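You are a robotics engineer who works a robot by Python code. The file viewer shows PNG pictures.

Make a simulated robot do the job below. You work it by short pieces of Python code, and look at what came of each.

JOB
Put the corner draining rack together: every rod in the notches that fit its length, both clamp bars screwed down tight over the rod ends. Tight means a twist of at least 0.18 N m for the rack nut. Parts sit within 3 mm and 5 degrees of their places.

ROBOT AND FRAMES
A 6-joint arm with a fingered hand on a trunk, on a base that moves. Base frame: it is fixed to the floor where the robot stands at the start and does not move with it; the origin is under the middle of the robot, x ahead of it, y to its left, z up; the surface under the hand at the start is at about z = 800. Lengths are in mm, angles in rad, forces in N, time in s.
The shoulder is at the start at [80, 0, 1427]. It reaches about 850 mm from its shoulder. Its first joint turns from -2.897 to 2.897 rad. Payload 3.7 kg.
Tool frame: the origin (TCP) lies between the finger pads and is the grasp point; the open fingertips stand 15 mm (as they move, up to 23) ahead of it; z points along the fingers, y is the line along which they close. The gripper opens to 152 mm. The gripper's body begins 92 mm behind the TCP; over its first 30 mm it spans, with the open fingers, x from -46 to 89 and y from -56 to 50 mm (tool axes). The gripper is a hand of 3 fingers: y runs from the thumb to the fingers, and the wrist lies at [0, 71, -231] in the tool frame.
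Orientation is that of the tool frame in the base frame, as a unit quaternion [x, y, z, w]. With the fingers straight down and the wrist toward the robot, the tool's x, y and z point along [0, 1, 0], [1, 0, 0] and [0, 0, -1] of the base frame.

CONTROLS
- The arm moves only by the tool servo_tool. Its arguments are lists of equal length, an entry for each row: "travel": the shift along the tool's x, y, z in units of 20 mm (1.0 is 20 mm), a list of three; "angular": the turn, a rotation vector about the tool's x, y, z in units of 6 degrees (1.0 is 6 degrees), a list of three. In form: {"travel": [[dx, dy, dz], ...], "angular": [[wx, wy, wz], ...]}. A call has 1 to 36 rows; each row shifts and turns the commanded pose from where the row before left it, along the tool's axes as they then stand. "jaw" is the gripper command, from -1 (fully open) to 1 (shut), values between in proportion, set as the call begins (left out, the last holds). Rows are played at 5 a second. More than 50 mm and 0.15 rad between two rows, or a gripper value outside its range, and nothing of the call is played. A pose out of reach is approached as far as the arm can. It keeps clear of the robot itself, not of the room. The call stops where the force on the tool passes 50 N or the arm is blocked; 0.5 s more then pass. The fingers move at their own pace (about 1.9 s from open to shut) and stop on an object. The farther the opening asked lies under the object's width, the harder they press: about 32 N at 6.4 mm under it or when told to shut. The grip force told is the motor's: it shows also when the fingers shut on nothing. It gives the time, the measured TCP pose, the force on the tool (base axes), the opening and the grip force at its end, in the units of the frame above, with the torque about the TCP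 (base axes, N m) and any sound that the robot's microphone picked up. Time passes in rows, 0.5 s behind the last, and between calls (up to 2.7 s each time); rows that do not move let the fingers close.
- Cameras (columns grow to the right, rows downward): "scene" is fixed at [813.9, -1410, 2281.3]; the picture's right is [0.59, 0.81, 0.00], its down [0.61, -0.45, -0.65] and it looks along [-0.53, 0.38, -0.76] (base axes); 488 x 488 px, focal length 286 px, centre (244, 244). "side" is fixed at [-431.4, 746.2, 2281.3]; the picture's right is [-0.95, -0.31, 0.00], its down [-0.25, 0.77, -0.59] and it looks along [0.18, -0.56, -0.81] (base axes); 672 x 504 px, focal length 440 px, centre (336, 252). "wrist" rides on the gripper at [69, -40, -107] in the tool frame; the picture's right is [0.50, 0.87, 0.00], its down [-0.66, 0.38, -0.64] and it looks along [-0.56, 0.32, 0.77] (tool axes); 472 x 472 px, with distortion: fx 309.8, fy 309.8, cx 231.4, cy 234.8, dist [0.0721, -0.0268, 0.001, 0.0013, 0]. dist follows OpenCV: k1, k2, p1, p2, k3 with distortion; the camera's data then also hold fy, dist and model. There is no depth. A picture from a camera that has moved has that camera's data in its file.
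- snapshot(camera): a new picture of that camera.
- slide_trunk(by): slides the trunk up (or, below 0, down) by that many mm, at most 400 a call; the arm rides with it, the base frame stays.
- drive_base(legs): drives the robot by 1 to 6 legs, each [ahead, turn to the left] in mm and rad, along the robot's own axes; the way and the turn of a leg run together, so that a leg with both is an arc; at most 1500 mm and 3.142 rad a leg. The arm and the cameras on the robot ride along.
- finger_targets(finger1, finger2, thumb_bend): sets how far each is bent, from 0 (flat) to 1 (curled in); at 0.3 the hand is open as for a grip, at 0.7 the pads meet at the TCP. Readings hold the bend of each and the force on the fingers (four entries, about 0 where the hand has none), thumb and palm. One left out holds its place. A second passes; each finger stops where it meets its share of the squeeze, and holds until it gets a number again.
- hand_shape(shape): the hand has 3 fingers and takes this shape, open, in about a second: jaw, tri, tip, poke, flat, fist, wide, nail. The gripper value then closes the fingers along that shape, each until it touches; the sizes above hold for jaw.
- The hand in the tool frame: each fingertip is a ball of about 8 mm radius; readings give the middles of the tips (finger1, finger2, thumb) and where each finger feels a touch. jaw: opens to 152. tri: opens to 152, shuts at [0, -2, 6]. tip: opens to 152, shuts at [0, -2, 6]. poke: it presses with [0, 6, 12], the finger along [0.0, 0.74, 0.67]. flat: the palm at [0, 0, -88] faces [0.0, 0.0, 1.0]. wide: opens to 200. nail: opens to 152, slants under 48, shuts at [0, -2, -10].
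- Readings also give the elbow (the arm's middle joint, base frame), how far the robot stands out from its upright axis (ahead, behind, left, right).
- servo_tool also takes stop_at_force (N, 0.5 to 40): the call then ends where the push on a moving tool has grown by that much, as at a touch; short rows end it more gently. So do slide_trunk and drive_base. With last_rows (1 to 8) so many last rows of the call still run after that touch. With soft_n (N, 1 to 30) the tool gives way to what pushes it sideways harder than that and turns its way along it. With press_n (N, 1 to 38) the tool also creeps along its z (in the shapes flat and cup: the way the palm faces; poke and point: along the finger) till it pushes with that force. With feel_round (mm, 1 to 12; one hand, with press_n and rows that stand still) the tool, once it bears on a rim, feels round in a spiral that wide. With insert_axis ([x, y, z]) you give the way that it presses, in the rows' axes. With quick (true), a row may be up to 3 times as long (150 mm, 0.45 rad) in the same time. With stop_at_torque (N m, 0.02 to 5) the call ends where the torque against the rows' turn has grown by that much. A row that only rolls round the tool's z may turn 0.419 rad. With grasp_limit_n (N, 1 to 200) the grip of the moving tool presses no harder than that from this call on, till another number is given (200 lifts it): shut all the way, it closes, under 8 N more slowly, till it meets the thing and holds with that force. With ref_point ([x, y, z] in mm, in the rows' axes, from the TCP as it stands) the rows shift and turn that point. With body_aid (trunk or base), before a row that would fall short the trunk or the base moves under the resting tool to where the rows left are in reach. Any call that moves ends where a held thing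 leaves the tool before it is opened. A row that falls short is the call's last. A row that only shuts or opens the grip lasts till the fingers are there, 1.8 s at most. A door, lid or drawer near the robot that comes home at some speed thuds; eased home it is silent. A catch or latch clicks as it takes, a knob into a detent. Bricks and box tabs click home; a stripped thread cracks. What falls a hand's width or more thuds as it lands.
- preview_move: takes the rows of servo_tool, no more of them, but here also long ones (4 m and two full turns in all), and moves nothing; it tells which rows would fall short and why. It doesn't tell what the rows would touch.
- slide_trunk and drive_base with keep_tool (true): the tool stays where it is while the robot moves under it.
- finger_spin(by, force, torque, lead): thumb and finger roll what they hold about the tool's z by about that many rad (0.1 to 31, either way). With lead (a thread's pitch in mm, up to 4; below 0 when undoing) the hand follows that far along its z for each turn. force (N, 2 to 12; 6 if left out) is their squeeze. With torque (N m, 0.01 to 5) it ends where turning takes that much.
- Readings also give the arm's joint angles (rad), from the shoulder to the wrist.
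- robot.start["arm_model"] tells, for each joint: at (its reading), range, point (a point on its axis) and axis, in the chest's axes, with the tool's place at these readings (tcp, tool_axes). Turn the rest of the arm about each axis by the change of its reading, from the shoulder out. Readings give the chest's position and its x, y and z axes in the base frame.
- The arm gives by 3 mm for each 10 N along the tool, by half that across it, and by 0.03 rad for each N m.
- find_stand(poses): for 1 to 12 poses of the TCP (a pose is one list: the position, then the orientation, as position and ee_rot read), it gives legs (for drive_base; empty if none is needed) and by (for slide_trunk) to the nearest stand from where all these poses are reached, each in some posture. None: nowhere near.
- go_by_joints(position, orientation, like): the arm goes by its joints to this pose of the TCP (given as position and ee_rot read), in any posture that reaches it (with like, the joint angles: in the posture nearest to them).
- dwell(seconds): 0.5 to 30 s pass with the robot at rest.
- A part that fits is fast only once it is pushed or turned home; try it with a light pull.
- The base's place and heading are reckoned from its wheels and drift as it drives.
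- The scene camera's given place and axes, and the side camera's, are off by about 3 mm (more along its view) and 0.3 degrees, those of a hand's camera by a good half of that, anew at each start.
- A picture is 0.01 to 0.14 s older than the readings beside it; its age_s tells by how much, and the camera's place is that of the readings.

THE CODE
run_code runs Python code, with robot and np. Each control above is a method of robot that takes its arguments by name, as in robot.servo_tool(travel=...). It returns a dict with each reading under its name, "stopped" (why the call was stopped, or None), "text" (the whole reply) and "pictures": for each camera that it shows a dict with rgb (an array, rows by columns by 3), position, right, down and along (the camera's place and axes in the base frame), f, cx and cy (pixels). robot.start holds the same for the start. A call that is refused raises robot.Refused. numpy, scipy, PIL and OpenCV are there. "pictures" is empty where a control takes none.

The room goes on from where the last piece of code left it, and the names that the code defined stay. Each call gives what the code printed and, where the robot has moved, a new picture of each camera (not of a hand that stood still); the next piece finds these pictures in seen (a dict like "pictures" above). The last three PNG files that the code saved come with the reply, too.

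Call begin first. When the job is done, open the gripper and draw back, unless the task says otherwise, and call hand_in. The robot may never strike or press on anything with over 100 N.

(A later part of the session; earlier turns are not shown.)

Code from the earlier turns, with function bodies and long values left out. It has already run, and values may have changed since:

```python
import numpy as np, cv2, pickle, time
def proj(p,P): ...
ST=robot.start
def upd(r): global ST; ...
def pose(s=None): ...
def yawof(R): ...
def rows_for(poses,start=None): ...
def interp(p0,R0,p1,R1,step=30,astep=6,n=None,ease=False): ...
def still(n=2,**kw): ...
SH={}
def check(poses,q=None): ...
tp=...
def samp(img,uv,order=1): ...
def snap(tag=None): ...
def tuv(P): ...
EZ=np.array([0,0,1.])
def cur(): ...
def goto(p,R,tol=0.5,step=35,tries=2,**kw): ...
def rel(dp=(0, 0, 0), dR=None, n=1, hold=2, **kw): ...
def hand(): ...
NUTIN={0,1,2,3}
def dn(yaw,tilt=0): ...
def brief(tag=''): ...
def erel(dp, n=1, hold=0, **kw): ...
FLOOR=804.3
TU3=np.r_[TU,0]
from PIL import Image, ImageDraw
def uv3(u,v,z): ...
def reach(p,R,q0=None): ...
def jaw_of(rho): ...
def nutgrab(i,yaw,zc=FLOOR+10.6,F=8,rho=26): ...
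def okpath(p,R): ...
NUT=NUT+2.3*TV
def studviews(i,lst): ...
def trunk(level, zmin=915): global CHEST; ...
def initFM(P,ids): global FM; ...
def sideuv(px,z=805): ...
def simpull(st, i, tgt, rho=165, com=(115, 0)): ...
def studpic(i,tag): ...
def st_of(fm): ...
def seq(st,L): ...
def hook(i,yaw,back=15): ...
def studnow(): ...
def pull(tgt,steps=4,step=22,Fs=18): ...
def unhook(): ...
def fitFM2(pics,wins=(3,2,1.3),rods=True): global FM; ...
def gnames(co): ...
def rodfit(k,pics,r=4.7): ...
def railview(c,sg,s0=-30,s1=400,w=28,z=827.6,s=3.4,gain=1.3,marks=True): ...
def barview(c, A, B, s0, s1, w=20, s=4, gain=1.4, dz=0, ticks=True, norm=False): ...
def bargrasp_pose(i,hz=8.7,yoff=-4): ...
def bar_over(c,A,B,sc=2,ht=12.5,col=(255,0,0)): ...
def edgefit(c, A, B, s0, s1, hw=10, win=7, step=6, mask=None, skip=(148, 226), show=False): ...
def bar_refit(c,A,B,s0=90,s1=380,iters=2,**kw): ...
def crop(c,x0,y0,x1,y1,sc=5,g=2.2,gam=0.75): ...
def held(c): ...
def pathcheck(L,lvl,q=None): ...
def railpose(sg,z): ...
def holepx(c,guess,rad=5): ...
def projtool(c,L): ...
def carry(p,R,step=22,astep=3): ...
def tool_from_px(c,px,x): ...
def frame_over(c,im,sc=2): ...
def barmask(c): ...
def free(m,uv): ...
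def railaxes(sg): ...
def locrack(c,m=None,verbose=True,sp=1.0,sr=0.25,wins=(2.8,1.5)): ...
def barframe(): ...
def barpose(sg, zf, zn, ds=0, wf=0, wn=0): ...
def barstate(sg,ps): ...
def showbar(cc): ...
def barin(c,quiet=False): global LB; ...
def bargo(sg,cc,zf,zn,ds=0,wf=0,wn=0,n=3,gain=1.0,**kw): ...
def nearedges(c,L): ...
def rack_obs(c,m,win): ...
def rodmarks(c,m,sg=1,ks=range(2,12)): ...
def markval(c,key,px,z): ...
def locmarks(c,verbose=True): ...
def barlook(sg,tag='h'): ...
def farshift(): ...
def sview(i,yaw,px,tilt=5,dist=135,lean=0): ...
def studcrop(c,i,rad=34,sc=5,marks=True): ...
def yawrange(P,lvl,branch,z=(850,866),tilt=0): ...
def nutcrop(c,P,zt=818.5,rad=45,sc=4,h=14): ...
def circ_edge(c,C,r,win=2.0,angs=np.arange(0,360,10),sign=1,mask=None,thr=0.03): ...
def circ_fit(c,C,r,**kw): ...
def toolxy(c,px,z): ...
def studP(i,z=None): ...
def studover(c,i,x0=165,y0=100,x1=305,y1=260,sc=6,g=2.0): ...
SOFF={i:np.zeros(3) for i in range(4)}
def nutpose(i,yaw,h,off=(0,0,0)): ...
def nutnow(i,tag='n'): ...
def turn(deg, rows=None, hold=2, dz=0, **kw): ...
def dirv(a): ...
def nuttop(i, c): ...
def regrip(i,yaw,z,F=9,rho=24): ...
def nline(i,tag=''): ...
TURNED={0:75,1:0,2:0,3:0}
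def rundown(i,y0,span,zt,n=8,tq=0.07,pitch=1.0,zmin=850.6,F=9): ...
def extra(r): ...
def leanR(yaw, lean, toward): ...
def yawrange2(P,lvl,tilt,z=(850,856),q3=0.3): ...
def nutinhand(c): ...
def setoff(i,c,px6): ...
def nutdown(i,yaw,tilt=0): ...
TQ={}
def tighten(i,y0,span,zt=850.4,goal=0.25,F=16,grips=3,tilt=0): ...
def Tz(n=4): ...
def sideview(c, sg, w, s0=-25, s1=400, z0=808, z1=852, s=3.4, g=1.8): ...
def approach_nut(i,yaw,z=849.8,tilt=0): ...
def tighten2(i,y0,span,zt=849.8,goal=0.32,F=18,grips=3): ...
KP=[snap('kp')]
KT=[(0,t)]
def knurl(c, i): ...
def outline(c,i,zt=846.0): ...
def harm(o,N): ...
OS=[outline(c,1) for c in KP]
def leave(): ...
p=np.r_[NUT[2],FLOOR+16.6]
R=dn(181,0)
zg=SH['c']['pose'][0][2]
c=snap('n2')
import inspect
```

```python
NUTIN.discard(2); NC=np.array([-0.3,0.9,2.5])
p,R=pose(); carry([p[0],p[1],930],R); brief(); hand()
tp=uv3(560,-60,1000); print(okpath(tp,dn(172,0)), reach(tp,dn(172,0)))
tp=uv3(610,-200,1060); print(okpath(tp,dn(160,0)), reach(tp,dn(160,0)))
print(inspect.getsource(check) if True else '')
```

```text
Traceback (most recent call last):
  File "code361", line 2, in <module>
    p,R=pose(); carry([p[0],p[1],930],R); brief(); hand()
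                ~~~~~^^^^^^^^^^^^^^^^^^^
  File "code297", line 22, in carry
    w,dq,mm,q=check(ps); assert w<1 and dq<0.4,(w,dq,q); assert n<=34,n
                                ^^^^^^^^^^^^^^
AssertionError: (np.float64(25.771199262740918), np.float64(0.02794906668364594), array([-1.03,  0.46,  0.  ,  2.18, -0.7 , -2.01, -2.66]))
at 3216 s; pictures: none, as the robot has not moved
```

```python
for u,v,z,y in [(423,150,870,181),(450,140,880,181),(480,120,890,180),(500,100,900,178),(560,-60,930,172),(600,-150,930,165),(610,-200,930,160),(610,-200,1060,160),(560,-60,1060,172)]:
    print((u,v,z,y),reach(uv3(u,v,z),dn(y,0)))
print(ST['chest position'],ST['trunk travel left (down, up)'])
```

```text
(423, 150, 870, 181) (0.0, array([-1.  ,  0.39,  0.  ,  2.1 , -0.62, -1.97, -2.56]))
(450, 140, 880, 181) (0.0, array([-0.93,  0.44,  0.  ,  2.04, -0.58, -1.95, -2.6 ]))
(480, 120, 890, 180) (0.0, array([-0.85,  0.5 ,  0.  ,  1.98, -0.54, -1.92, -2.63]))
(500, 100, 900, 178) (0.0, array([-0.78,  0.54,  0.  ,  1.94, -0.52, -1.92, -2.65]))
(560, -60, 930, 172) (0.0, array([-0.38,  0.67,  0.  ,  1.83, -0.34, -1.85, -2.83]))
(600, -150, 930, 165) (0.0, array([-0.2 ,  0.78,  0.  ,  1.57, -0.3 , -1.71, -2.82]))
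(610, -200, 930, 160) (0.0, array([-0.12,  0.84,  0.  ,  1.45, -0.3 , -1.64, -2.79]))
(610, -200, 1060, 160) (0.0, array([-0.12,  1.1 ,  0.  ,  1.43, -0.31, -1.88, -2.87]))
(560, -60, 1060, 172) (29.2, array([-0.41,  0.94,  0.  ,  1.81, -0.43, -2.01, -2.94]))
[-0.0, 0.0, 1217.5] [-578.0, 262.0]
at 3216 s; pictures: none, as the robot has not moved
```

```python
carry(uv3(485,115,892),dn(180,0)); brief()
carry(uv3(560,-60,930),dn(170,0)); brief()
carry(uv3(610,-200,930),dn(157,0)); brief(); hand()
trunk(-150); brief(); trunk(-220); brief(); hand()
c=snap('h'); L=nutinhand(c)
for y in (163,160,157,153,149,146):
    p,R=nutpose(3,y,6,(-17,10,0)); p2,_=nutpose(3,y,-12); print(y,reach(p,R),reach(p2,R)[0])
```

```text
t3219 p [411.9 284.3 890.5] yaw 180.3 tilt 0.4 F [0.7, 0.3, 0.3] T [0.02, -0.03, 0.02] gap 23.0 gf 7.8 q [-0.83  0.51  0.    1.97 -0.53 -1.92 -2.65] 
 t3222 p [544.6 146.3 927.4] yaw 170.0 tilt 0.7 F [0.1, 0.1, -0.3] T [0.0, 0.01, 0.02] gap 22.7 gf 8.1 q [-0.38  0.67  0.    1.83 -0.35 -1.86 -2.8 ] 
 t3226 p [640.7  36.2 930.7] yaw 157.2 tilt 0.3 F [0.0, 0.8, 0.3] T [0.01, -0.02, 0.0] gap 23.1 gf 8.5 q [-0.13  0.84  0.    1.44 -0.33 -1.65 -2.75] 
   tips [[16.7, 10.8, 5.8], [-17.0, 10.0, 5.5], [0.0, -18.7, 6.3]] ff [6.6, 6.5, 0.0, 0.0, 6.1, 0.0] gap 23.1 gf 8.5 meanF [0.06, 0.21, -0.14]
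trunk [0.7, 0.3, 1146.6] [-508.0, 332.0] tool z 913.9
 t3229 p [641.2  34.7 913.9] yaw 157.0 tilt 0.3 F [0.0, -0.7, 0.7] T [0.01, 0.02, -0.02] gap 23.0 gf 8.0 q [-0.13  0.95  0.    1.45 -0.34 -1.76 -2.79] 
trunk [-0.2, 1.0, 1077.5] [-438.0, 402.0] tool z 914.4
 t3232 p [641.2  35.1 914.4] yaw 156.7 tilt 0.4 F [0.2, -0.6, 0.1] T [0.0, -0.01, -0.03] gap 23.0 gf 8.3 q [-0.13  1.1   0.    1.43 -0.36 -1.88 -2.83] 
   tips [[17.1, 9.8, 5.7], [-16.2, 9.6, 6.2], [0.0, -18.7, 6.3]] ff [6.6, 6.6, 0.1, 0.1, 6.2, 0.1] gap 23.0 gf 8.3 meanF [-0.15, -0.12, 0.07]
  nut in hand [-0.24  0.4   2.5 ] r 12.87 17
163 (0.0, array([-0.01,  1.34,  0.  ,  0.61, -0.21, -1.29, -2.84])) 0.0
160 (0.0, array([-0.02,  1.36,  0.  ,  0.57, -0.24, -1.27, -2.78])) 0.0
157 (0.0, array([-0.02,  1.39,  0.  ,  0.51, -0.28, -1.26, -2.72])) 0.0
153 (0.0, array([-0.03,  1.43,  0.  ,  0.41, -0.34, -1.22, -2.62])) 0.0
149 (1.1, array([-0.04,  1.51,  0.  ,  0.24, -0.39, -1.16, -2.51])) 0.4
146 (3.1, array([-0.04,  1.51,  0.  ,  0.24, -0.43, -1.17, -2.45])) 1.7
at 3231 s; pictures: scene, wrist, side
```

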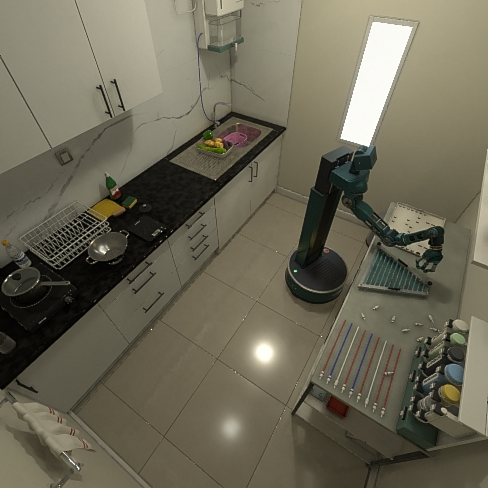

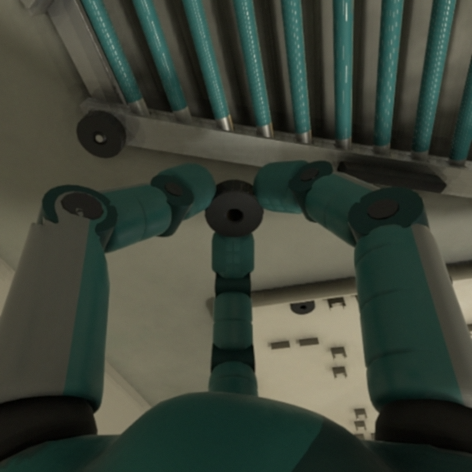

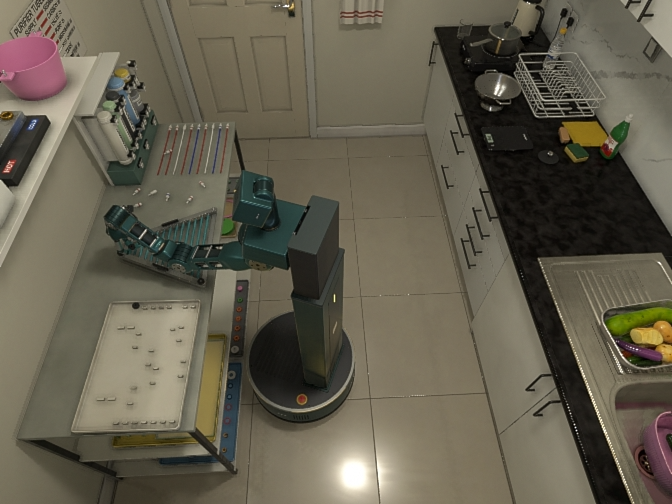

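```python
NC=np.array([-0.25,0.6,2.5])
p,R=nutpose(3,161,6,(-17,10,0)); print(p)
carry(p+EZ*22,R); brief()
goto(p,R,step=8,stop_at_force=3); brief()
c=snap('s3'); L=nutinhand(c)
im=studover(c,3); Image.fromarray(im).save('a.png') if 'Image' in globals() else cv2.imwrite('a.png',im[...,::-1])
```

```text
[743.98 -12.2  870.  ]
 t3235 p [744.6 -13.2 889.9] yaw 161.2 tilt 0.3 F [0.1, -0.3, 0.9] T [-0.04, 0.01, -0.01] gap 23.0 gf 8.5 q [-0.02  1.4   0.    0.56 -0.23 -1.3  -2.81] 
 t3237 p [744.7 -12.2 869.8] yaw 160.8 tilt 0.3 F [-0.4, -0.4, -0.3] T [0.01, 0.01, 0.0] gap 23.0 gf 8.6 q [-0.02  1.35  0.    0.59 -0.23 -1.28 -2.8 ] 
  nut in hand [-0.39  0.37  2.5 ] r 12.86 16
at 3237 s; pictures: scene, wrist, side, a.png
```

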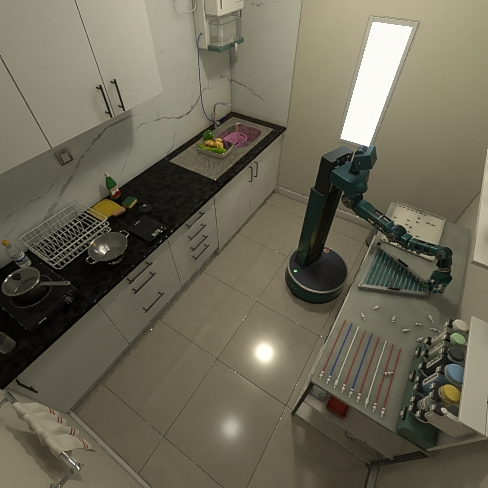

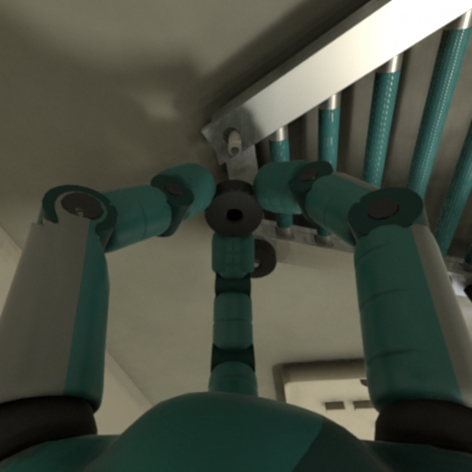

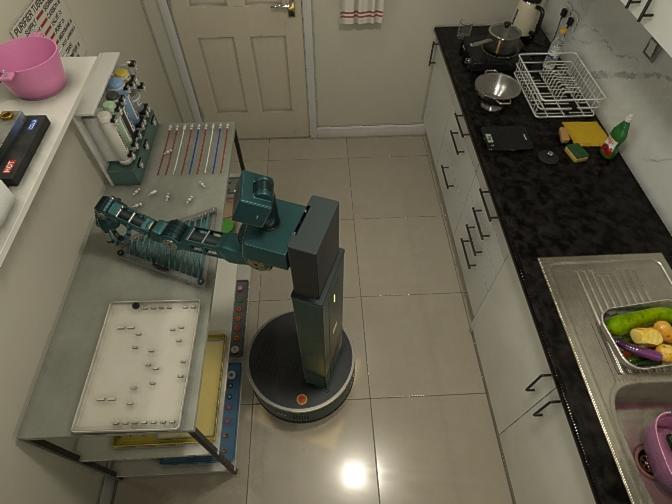

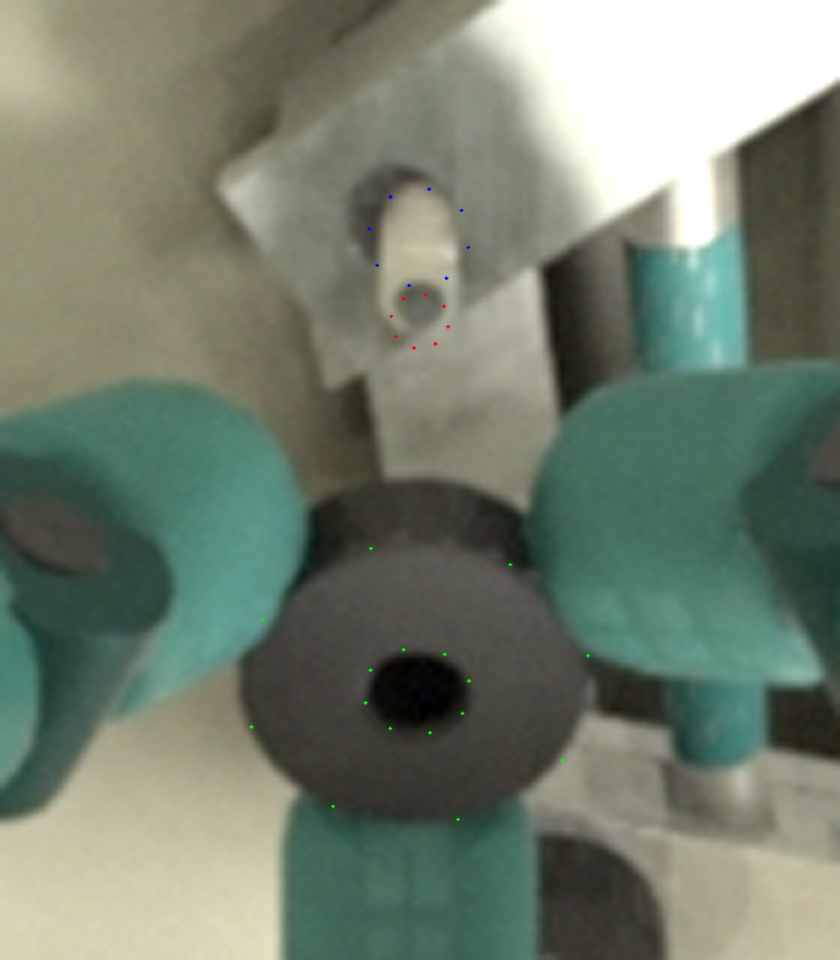

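```python
NC=np.array([-0.3,0.6,2.5])
setoff(3,c,(419,303))
p,R=nutpose(3,161,6,(-12,7,0)); goto(p-EZ*2,R,step=8,stop_at_force=3); c=snap('s3b')
im=studover(c,3); Image.fromarray(im).save('a.png')
```

```text
SOFF [-0.23 -1.44]
at 3239 s; pictures: scene, wrist, side, a.png
```

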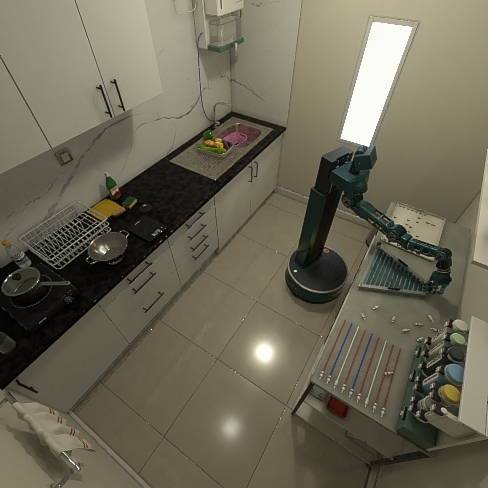

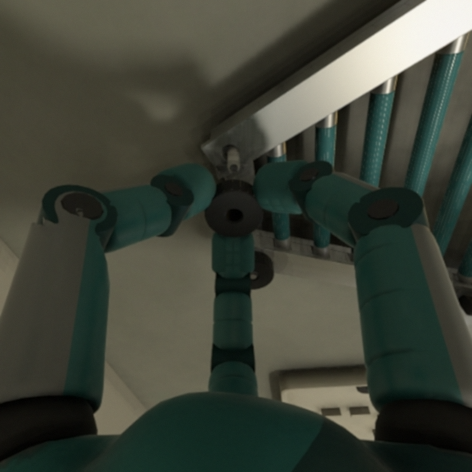

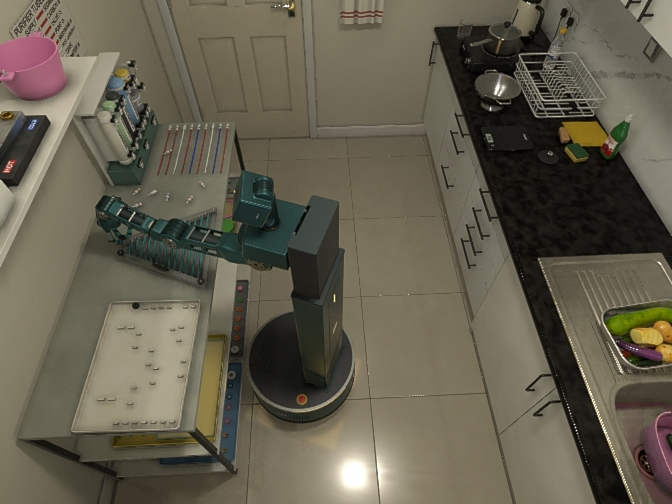

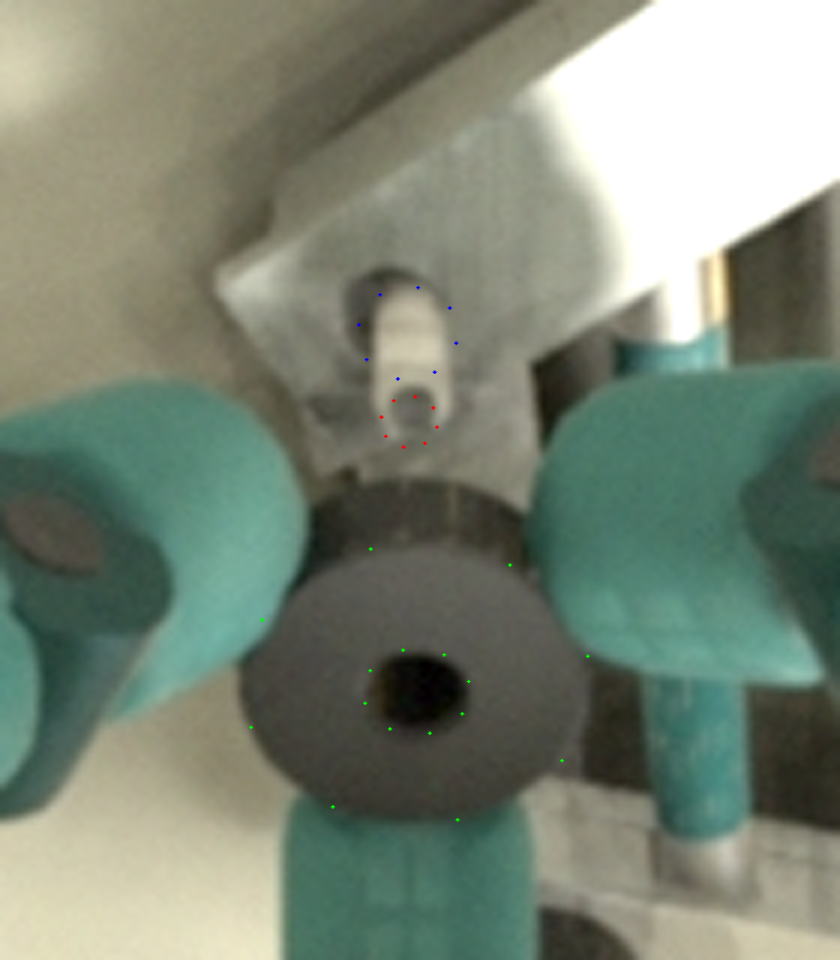

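```python
o1=SOFF[3].copy(); setoff(3,c,(413,408)); SOFF[3]=(SOFF[3]+o1)/2; print(tuv(SOFF[3]))
d=nutdown(3,161); brief(); hand()
c=snap('s3c'); im=studover(c,3); Image.fromarray(im).save('a.png')
```

```text
SOFF [-0.5 -1.1]
[-0.37 -1.27]
  nut bottom from stud top (u,v,z) [-0.66 -0.58  3.57] yaw 161.3 F [-0.24, -0.11, -0.19] Tz 0.00 ff [6.5, 6.5, 6.4]
  nut bottom from stud top (u,v,z) [ 0.15 -0.26 -1.41] yaw 161.3 F [-0.25, 0.04, -0.22] Tz 0.00 ff [6.4, 6.5, 6.4]
  >> stopped in row 4: the force on the tool changed by as much as was asked; the commanded pose now lies on the ro
  nut bottom from stud top (u,v,z) [ 0.05 -0.38 -4.39] yaw 161.3 F [-1.47, 0.47, -0.2] Tz -0.02 ff [5.7, 6.0, 4.4]
  nut bottom from stud top (u,v,z) [ 1.04  0.45 -8.67] yaw 161.3 F [-1.95, -0.58, 1.18] Tz 0.04 ff [6.5, 5.9, 5.0]
  nut bottom from stud top (u,v,z) [  0.2    0.28 -13.17] yaw 161.3 F [-2.05, 1.44, 0.79] Tz 0.01 ff [5.6, 5.9, 5.5]
 t3248 p [748.6 -32.9 850.4] yaw 161.3 tilt 0.3 F [-1.8, 1.9, 0.7] T [0.0, 0.05, 0.01] gap 21.1 gf 8.2 q [ 0.02  1.37  0.    0.48 -0.22 -1.19 -2.82] 
   tips [[14.5, 8.9, 5.7], [-15.5, 7.9, 5.3], [-0.6, -16.3, 5.7]] ff [5.6, 5.9, 0.1, 0.0, 5.5, 0.1] gap 21.1 gf 8.2 meanF [-2.05, 1.44, 0.79]
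at 3248 s; pictures: scene, wrist, side, a.png
```

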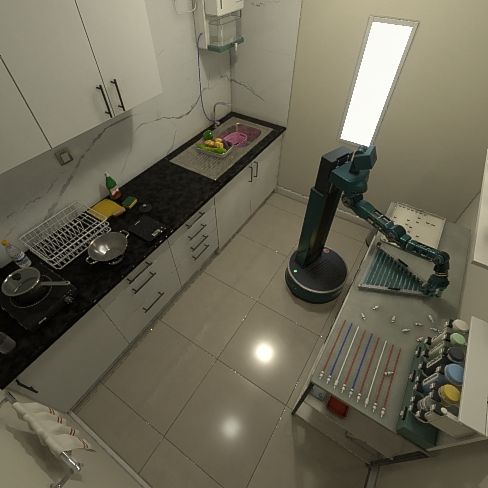

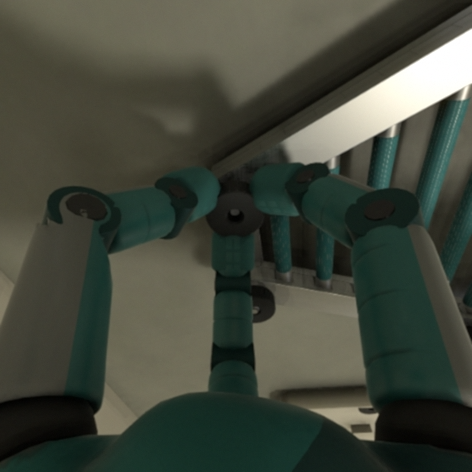

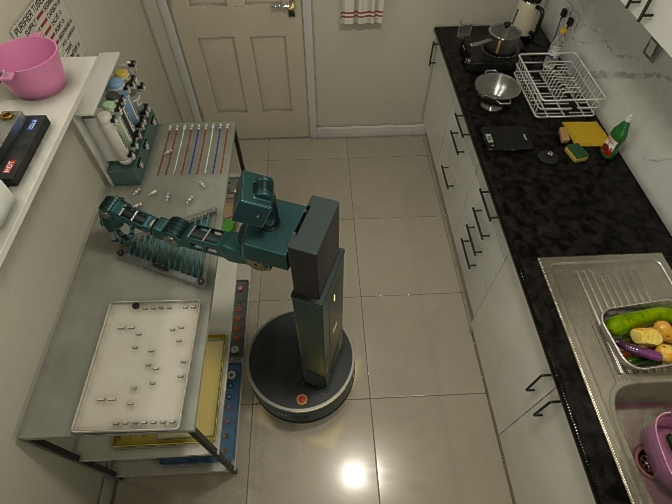

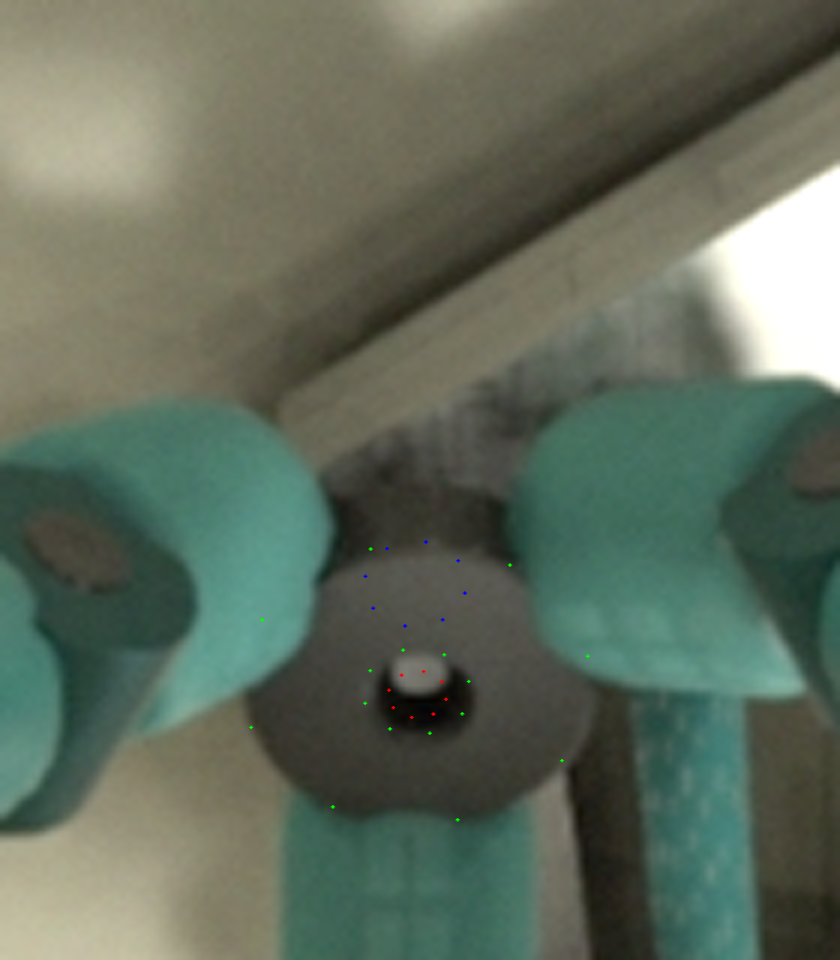

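```python
r=turn(11,rows=4,press_n=3,stop_at_torque=0.12); extra(r); TURNED[3]+=11; nline(3,'first'); brief()
NC=np.array([-0.4,-0.6,3.0])
def tpose(i,yaw,z,tilt):
    R=dn(yaw,tilt); p=studP(i)+SOFF[i]-R@np.r_[NC[:2],6.0]; p[2]=z; return p,R
for tl in (0,2,3,4,5,6):
    print(tl,[(y,reach(*tpose(3,y,853,tl))[0]) for y in range(164,118,-4)], reach(*tpose(3,163,853,tl))[1])
```

```text
first yaw 151 z 849.9 off [0.4 0.1] F [-0.8  1.4  2.4] Tz -0.02 ff [6.1, 6.7, 6.0] gap 21.1 
 t3250 p [748.2 -32.7 849.9] yaw 150.7 tilt 0.3 F [-0.5, 1.5, 2.2] T [0.0, 0.0, -0.02] gap 21.1 gf 8.3 q [-0.    1.41  0.    0.37 -0.35 -1.18 -2.59] 
0 [(164, 3.0), (160, 2.1), (156, 0.0), (152, 0.0), (148, 0.2), (144, 2.0), (140, 4.0), (136, 6.2), (132, 8.5), (128, 11.0), (124, 13.7), (120, 16.4)] [ 0.02  1.57  0.    0.03 -0.22 -0.94 -2.8 ]
2 [(164, 8.2), (160, 0.0), (156, 0.0), (152, 0.0), (148, 0.0), (144, 0.0), (140, 0.0), (136, 2.5), (132, 5.1), (128, 8.0), (124, 10.9), (120, 14.0)] [ 0.02  1.56  0.    0.03 -0.23 -0.93 -2.79]
3 [(164, 0.0), (160, 0.0), (156, 0.0), (152, 0.0), (148, 0.0), (144, 0.0), (140, 0.0), (136, 0.6), (132, 3.5), (128, 6.4), (124, 9.6), (120, 12.9)] [ 0.02  1.25  0.    0.74 -0.2  -1.27 -2.87]
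4 [(164, 0.0), (160, 0.0), (156, 0.0), (152, 0.0), (148, 0.0), (144, 0.0), (140, 0.0), (136, 0.0), (132, 1.8), (128, 5.0), (124, 8.3), (120, 11.7)] [ 0.01  1.23  0.    0.79 -0.2  -1.28 -2.88]
5 [(164, 0.0), (160, 0.0), (156, 0.0), (152, 0.0), (148, 0.0), (144, 0.0), (140, 0.0), (136, 0.0), (132, 0.2), (128, 3.5), (124, 7.0), (120, 10.6)] [ 0.01  1.21  0.    0.84 -0.21 -1.28 -2.88]
6 [(164, 0.0), (160, 0.0), (156, 0.0), (152, 0.0), (148, 0.0), (144, 0.0), (140, 0.0), (136, 0.0), (132, 0.0), (128, 2.0), (124, 5.7), (120, 9.5)] [ 0.01  1.19  0.    0.88 -0.21 -1.29 -2.88]
at 3250 s; pictures: scene, wrist, side
```

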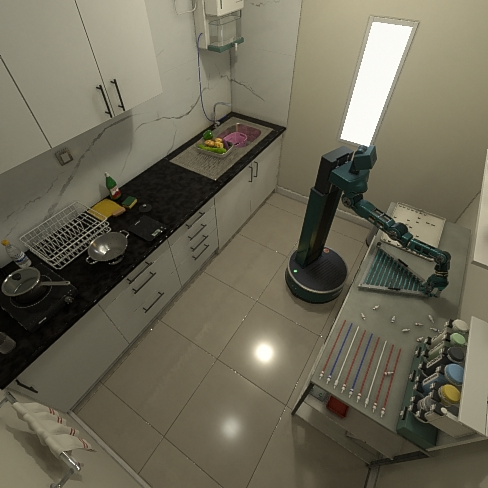

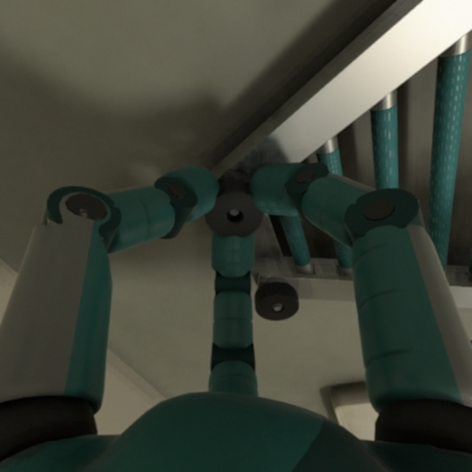

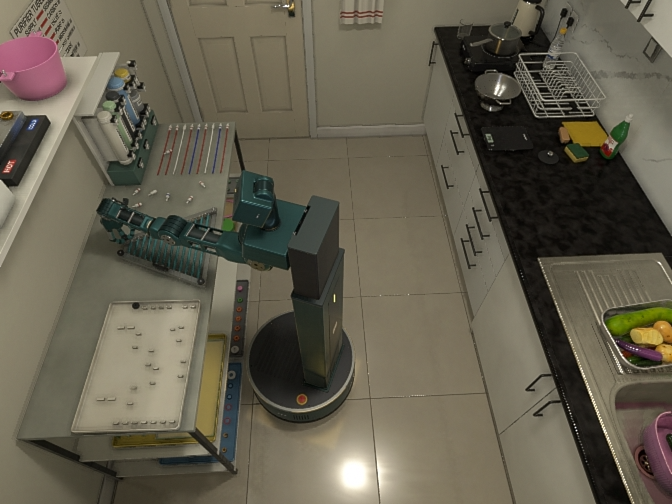

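```python
def regripT(i,yaw,z,tilt,F=9,rho=24):
    still(3,jaw=jaw_of(rho)); p,R=tpose(i,yaw,z,tilt)
    p0,R0=cur(); T,A_=rows_for(interp(p0,R0,p,R,35,10),(p0,R0)); r=upd(robot.servo_tool(travel=T+[[0,0,0]]*2,angular=A_+[[0,0,0]]*2))
    if r['stopped']: extra(r)
    for k in range(2):
        p0,R0=cur()
        if np.linalg.norm(p-p0)<0.7 and abs(yawof(R0)-yaw)<2: break
        rel(p-p0,R@R0.T,n=1,hold=2)
    c=snap('open'); r=still(6,jaw=1,grasp_limit_n=F); return c
def turnV(deg,rows=3,hold=2,dz=0,**kw):
    p,R=pose(); ax=R.T@(-EZ); n=rows
    T=[list(map(float,ax*dz/20/n))]*n+[[0,0,0]]*hold; A_=[list(map(float,ax*deg/6/n))]*n+[[0,0,0]]*hold
    return upd(robot.servo_tool(travel=T,angular=A_,ref_point=[float(NC[0]),float(NC[1]),6.0],**kw))
def rundownT(i,y0,span,zt,tilt,n=8,tq=0.07,pitch=1.0,zmin=850.6,F=9):
    for k in range(n):
        c=regripT(i,y0,zt,tilt,F=F)
        try: top=nuttop(i,c)
        except Exception: top=(0,0,0)
        ya=yawof(pose()[1]); r=turnV(span,rows=max(3,int(span/10)),dz=pitch*span/360 if zt>zmin else 0,stop_at_torque=tq); TURNED[i]+=ya-yawof(pose()[1])
        nline(i,'%d° top %.1f %.1f'%(TURNED[i],top[0],top[1])); zt=max(zmin,zt-pitch*span/360)
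        t=[l for l in r['text'].split('\n') if 'sound' in l or 'heard' in l or 'short' in l]
        if t: print(t)
        if r['stopped'] and 'held thing' not in r['stopped']: break
    return zt,c
zt,c=rundownT(3,161,25,852.3,4,n=3); brief()
im=studover(c,3); Image.fromarray(im).save('a.png')
```

```text
35° top 849.6 -0.1 yaw 136 z 851.1 off [-1.  -0.5] F [-0.9  0.6  0.4] Tz 0.03 ff [5.6, 6.3, 5.9] gap 20.2 
60° top 849.5 -0.3 yaw 136 z 851.5 off [-0.5 -0.2] F [-0.3  0.1  0.4] Tz 0.04 ff [8.1, 7.9, 8.6] gap 21.4 
86° top 850.2 -0.1 yaw 136 z 851.4 off [-2.4  0.8] F [ 1.3 -0.6 -0.2] Tz 0.04 ff [6.2, 7.4, 8.1] gap 20.4 
 t3273 p [744.1 -32.3 851.4] yaw 135.8 tilt 3.9 F [1.1, 1.0, -0.3] T [0.03, -0.03, 0.04] gap 20.4 gf 7.9 q [-0.04  1.35  0.    0.48 -0.55 -1.28 -2.31]
at 3273 s; pictures: scene, wrist, side, a.png
```

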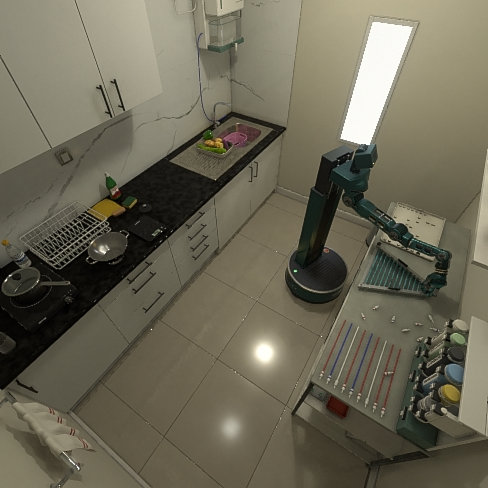

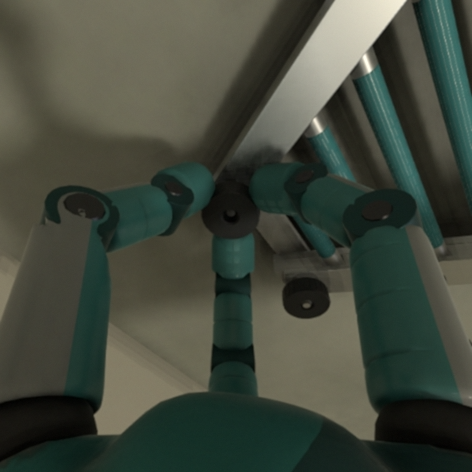

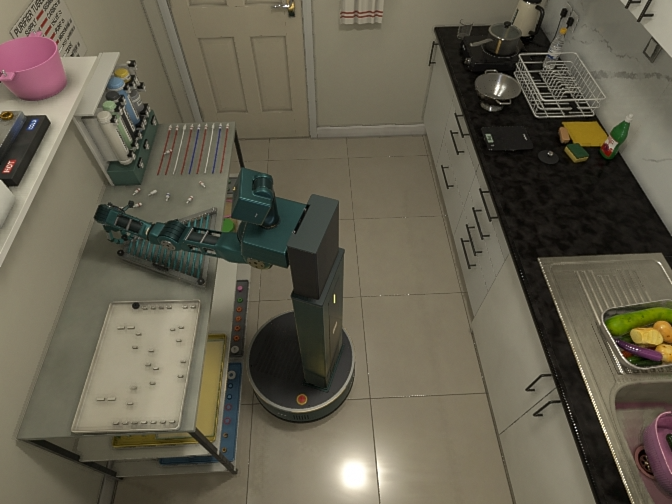

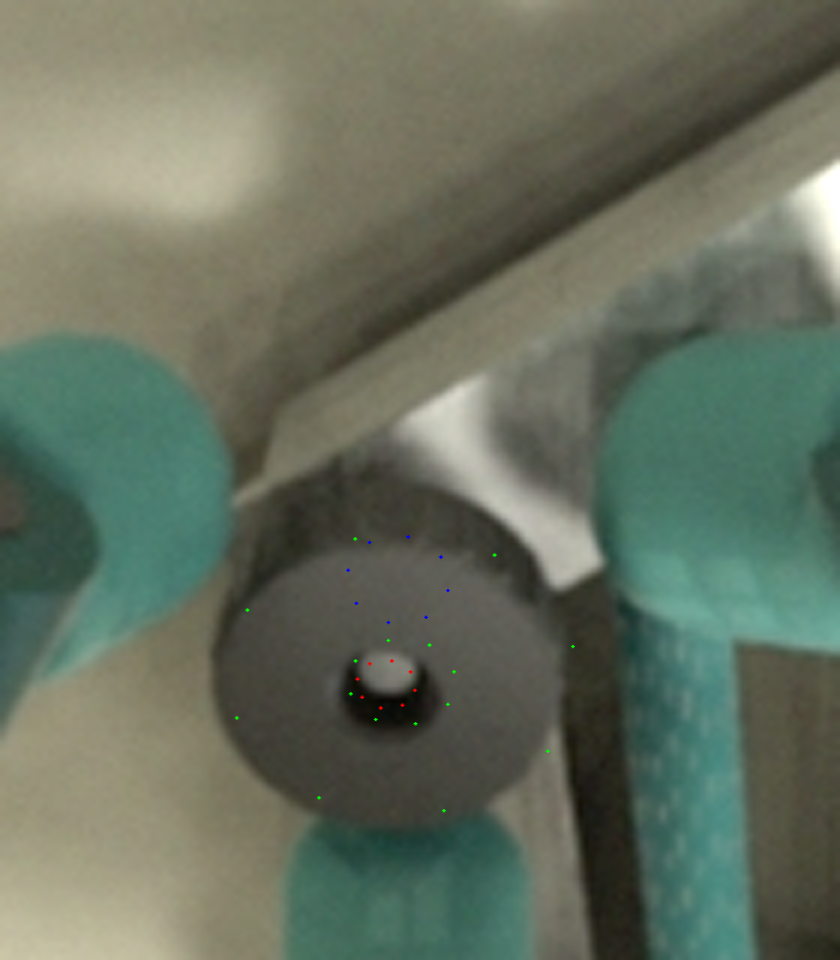

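```python
zt,c=rundownT(3,162,27,zt+0.5,4,n=16,zmin=851); print(zt)
im=studover(c,3); Image.fromarray(im).save('a.png')
```

```text
113° top 849.2 -0.0 yaw 135 z 852.0 off [-0.5 -0.7] F [ 1.1 -1.9 -0.3] Tz 0.04 ff [7.2, 7.4, 8.5] gap 22.0 
140° top 850.0 -0.4 yaw 135 z 852.6 off [-0.8 -0.4] F [ 2.2 -2.5  0.1] Tz 0.00 ff [6.7, 8.0, 10.0] gap 21.9 
167° top 849.4 0.4 yaw 135 z 851.9 off [-0.9  0.1] F [-0.3  0.3 -0.1] Tz 0.02 ff [5.3, 6.5, 5.0] gap 22.2 
193° top 849.8 -0.1 yaw 135 z 852.5 off [-0.7 -0.2] F [-2.2  0.2  0.1] Tz 0.03 ff [5.4, 6.0, 5.8] gap 22.8 
221° top 848.5 -0.3 yaw 135 z 851.8 off [-0.4  1.8] F [ 1.4 -0.7 -0.1] Tz 0.00 ff [4.7, 5.5, 5.5] gap 20.9 
247° top 850.0 -0.1 yaw 135 z 852.0 off [ 0.2 -1.7] F [-1.1  0.5  0.1] Tz 0.01 ff [5.9, 6.2, 5.4] gap 20.5 
275° top 848.8 -0.2 yaw 135 z 851.2 off [-0.4 -0.3] F [-0.3 -1.1  0.1] Tz 0.06 ff [7.9, 7.5, 8.9] gap 22.0 
301° top 849.7 -0.4 yaw 135 z 851.6 off [-0.7  0.7] F [-0.2 -1.3 -0.1] Tz 0.00 ff [5.5, 5.8, 6.8] gap 21.0 
329° top 848.9 -0.3 yaw 135 z 852.1 off [-0.8  0.2] F [ 0.6 -1.7 -0.1] Tz 0.02 ff [7.1, 6.9, 8.5] gap 21.8 
356° top 850.0 0.2 yaw 135 z 851.2 off [1.1 0.4] F [0.2 0.2 0.3] Tz 0.02 ff [5.3, 6.1, 5.1] gap 22.7 
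383° top 848.6 -0.2 yaw 135 z 850.5 off [-0.4 -0.1] F [-0.7  1.1  0.2] Tz 0.03 ff [4.3, 6.3, 4.9] gap 23.1 
410° top 848.1 -0.2 yaw 135 z 850.8 off [-0.1 -0.8] F [-1.5  0.  -0.1] Tz 0.04 ff [6.7, 6.3, 5.4] gap 22.3 
436° top 848.7 -0.1 yaw 135 z 852.2 off [0.  0.2] F [-0.7  1.   0.4] Tz 0.03 ff [5.4, 5.9, 4.8] gap 21.1 
463° top 849.1 0.1 yaw 135 z 850.6 off [-0.3  0.8] F [ 0.1 -1.   0.1] Tz 0.02 ff [8.3, 8.1, 8.1] gap 21.7 
491° top 848.3 -0.2 yaw 135 z 850.9 off [0.1 0.1] F [0.4 0.  0.1] Tz 0.03 ff [7.4, 6.7, 7.7] gap 19.3 
517° top 848.4 -0.4 yaw 136 z 850.8 off [0.  0.3] F [0.1 0.4 0.2] Tz 0.03 ff [6.1, 8.2, 7.0] gap 21.5 
851.3916666666659
at 3376 s; pictures: scene, wrist, side, a.png
```

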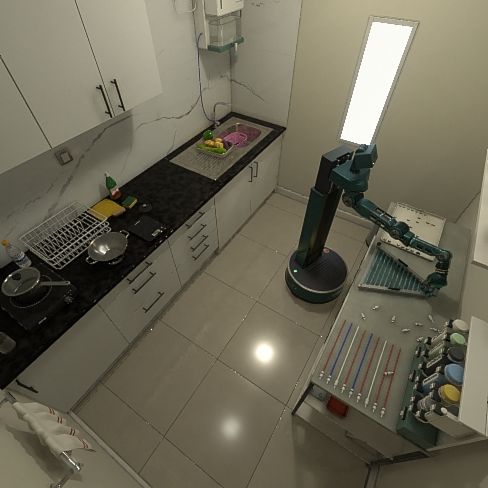

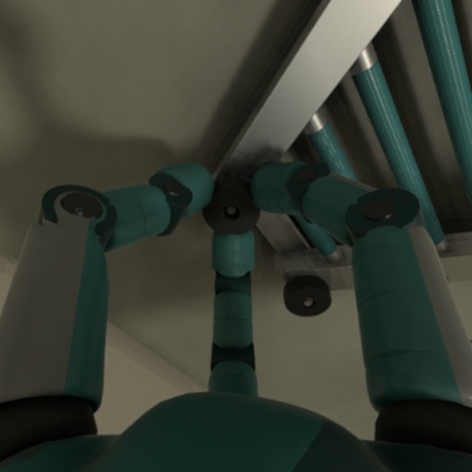

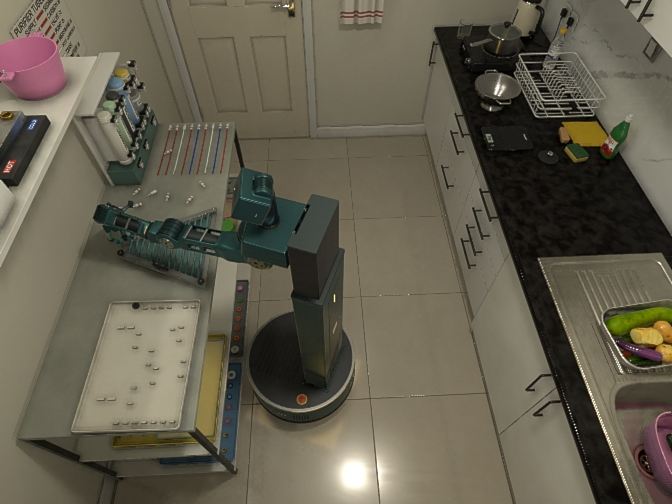

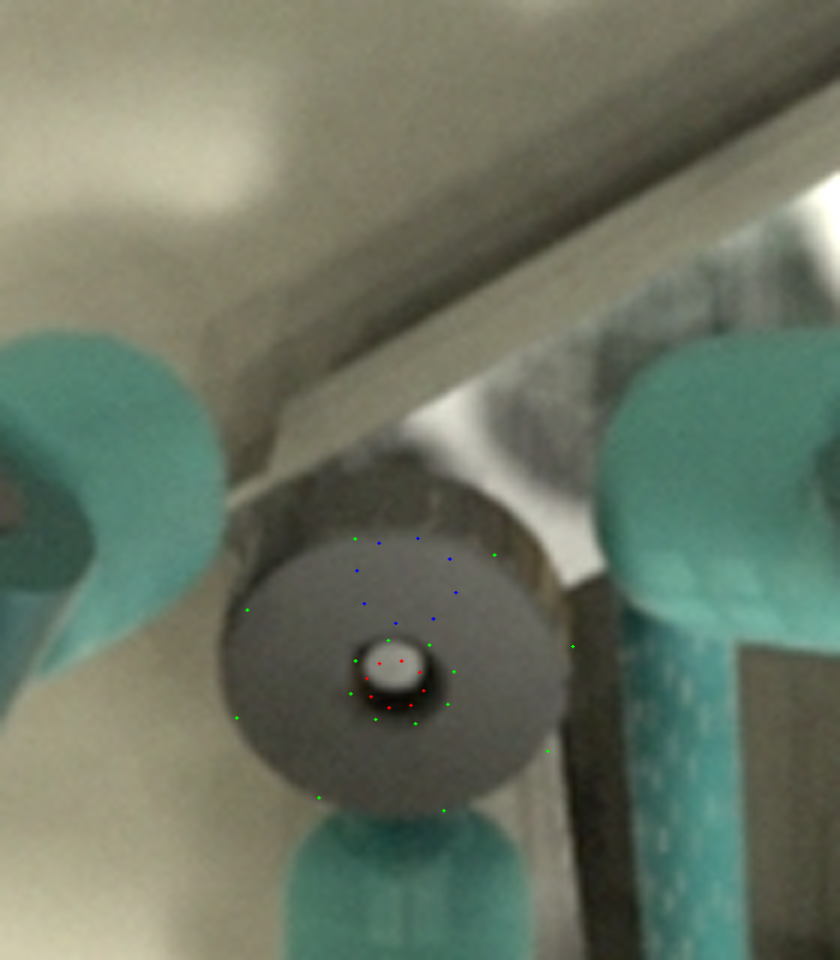

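```python
zt,c=rundownT(3,162,27,zt,4,n=18,zmin=850.6); print(zt)
im=studover(c,3); Image.fromarray(im).save('a.png')
```

```text
544° top 848.0 -0.1 yaw 135 z 850.2 off [-1.   0.3] F [-0.7  0.3  0.7] Tz 0.04 ff [6.0, 6.2, 5.8] gap 21.7 
571° top 849.4 0.0 yaw 135 z 850.3 off [0.5 0.4] F [ 1.3 -0.6 -0.1] Tz 0.02 ff [5.0, 6.0, 5.4] gap 21.7 
598° top 849.1 -0.4 yaw 135 z 851.2 off [-0.3  0.3] F [ 0.5 -0.2 -0. ] Tz 0.04 ff [5.1, 5.9, 5.5] gap 22.3 
625° top 848.3 0.3 yaw 135 z 849.9 off [ 0.4 -0.5] F [-0.4  0.8 -0.1] Tz 0.04 ff [4.8, 6.1, 5.4] gap 21.2 
652° top 847.6 -0.0 yaw 135 z 850.3 off [-0.5 -0.7] F [ 0.6 -1.1 -0. ] Tz 0.03 ff [7.7, 7.2, 7.9] gap 22.1 
679° top 848.5 0.3 yaw 135 z 850.8 off [-0.5 -0.8] F [-2.2 -0.1 -0.2] Tz 0.04 ff [8.5, 7.6, 7.1] gap 22.8 
706° top 848.1 0.8 yaw 135 z 850.3 off [-0.  -0.9] F [-0.  -0.1 -0. ] Tz 0.01 ff [5.9, 5.9, 4.4] gap 22.3 
733° top 848.4 -0.1 yaw 135 z 849.6 off [1.2 0.1] F [0.1 0.4 0.5] Tz 0.03 ff [5.9, 6.6, 6.2] gap 19.6 
760° top 849.7 0.2 yaw 135 z 849.2 off [ 0.  -0.8] F [-0.2 -0.2  0.1] Tz 0.08 ff [4.9, 6.1, 6.2] gap 22.0 
787° top 848.4 0.7 yaw 135 z 850.8 off [ 0.2 -0.6] F [ 0.8 -1.7 -0. ] Tz 0.03 ff [7.1, 6.9, 7.6] gap 23.8 
814° top 847.1 0.2 yaw 135 z 849.4 off [-1.2 -0.3] F [-0.4  0.5  0. ] Tz 0.06 ff [5.4, 6.5, 4.9] gap 23.5 
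841° top 848.8 0.1 yaw 135 z 850.4 off [-0.1 -0.3] F [-0.7  0.1 -0.2] Tz 0.01 ff [7.5, 7.6, 7.0] gap 21.6 
867° top 846.7 0.1 yaw 135 z 848.5 off [ 0.3 -0.9] F [ 0.8 -0.4  0.2] Tz 0.05 ff [7.6, 7.8, 7.0] gap 23.1 
894° top 847.4 0.3 yaw 135 z 849.8 off [-1.3  0.3] F [-1.4  0.9 -0.3] Tz 0.00 ff [5.4, 5.7, 5.0] gap 22.3 
921° top 847.4 0.7 yaw 135 z 850.2 off [-1.2  0.3] F [-0.8  0.8  0.1] Tz 0.02 ff [5.6, 7.1, 5.9] gap 21.4 
948° top 848.0 0.6 yaw 135 z 850.0 off [-1.1  1.1] F [-0.  -0.2  0.1] Tz -0.01 ff [6.4, 6.5, 5.4] gap 21.8 
975° top 847.8 0.4 yaw 135 z 850.8 off [-1.7 -0.7] F [-2.7 -0.6  0. ] Tz 0.02 ff [7.7, 8.3, 8.2] gap 22.9 
1002° top 846.8 0.1 yaw 135 z 850.7 off [-0.7 -0.1] F [ 1.7 -1.2  0.4] Tz 0.05 ff [6.3, 8.4, 8.4] gap 21.1 
850.6
at 3500 s; pictures: scene, wrist, side, a.png
```

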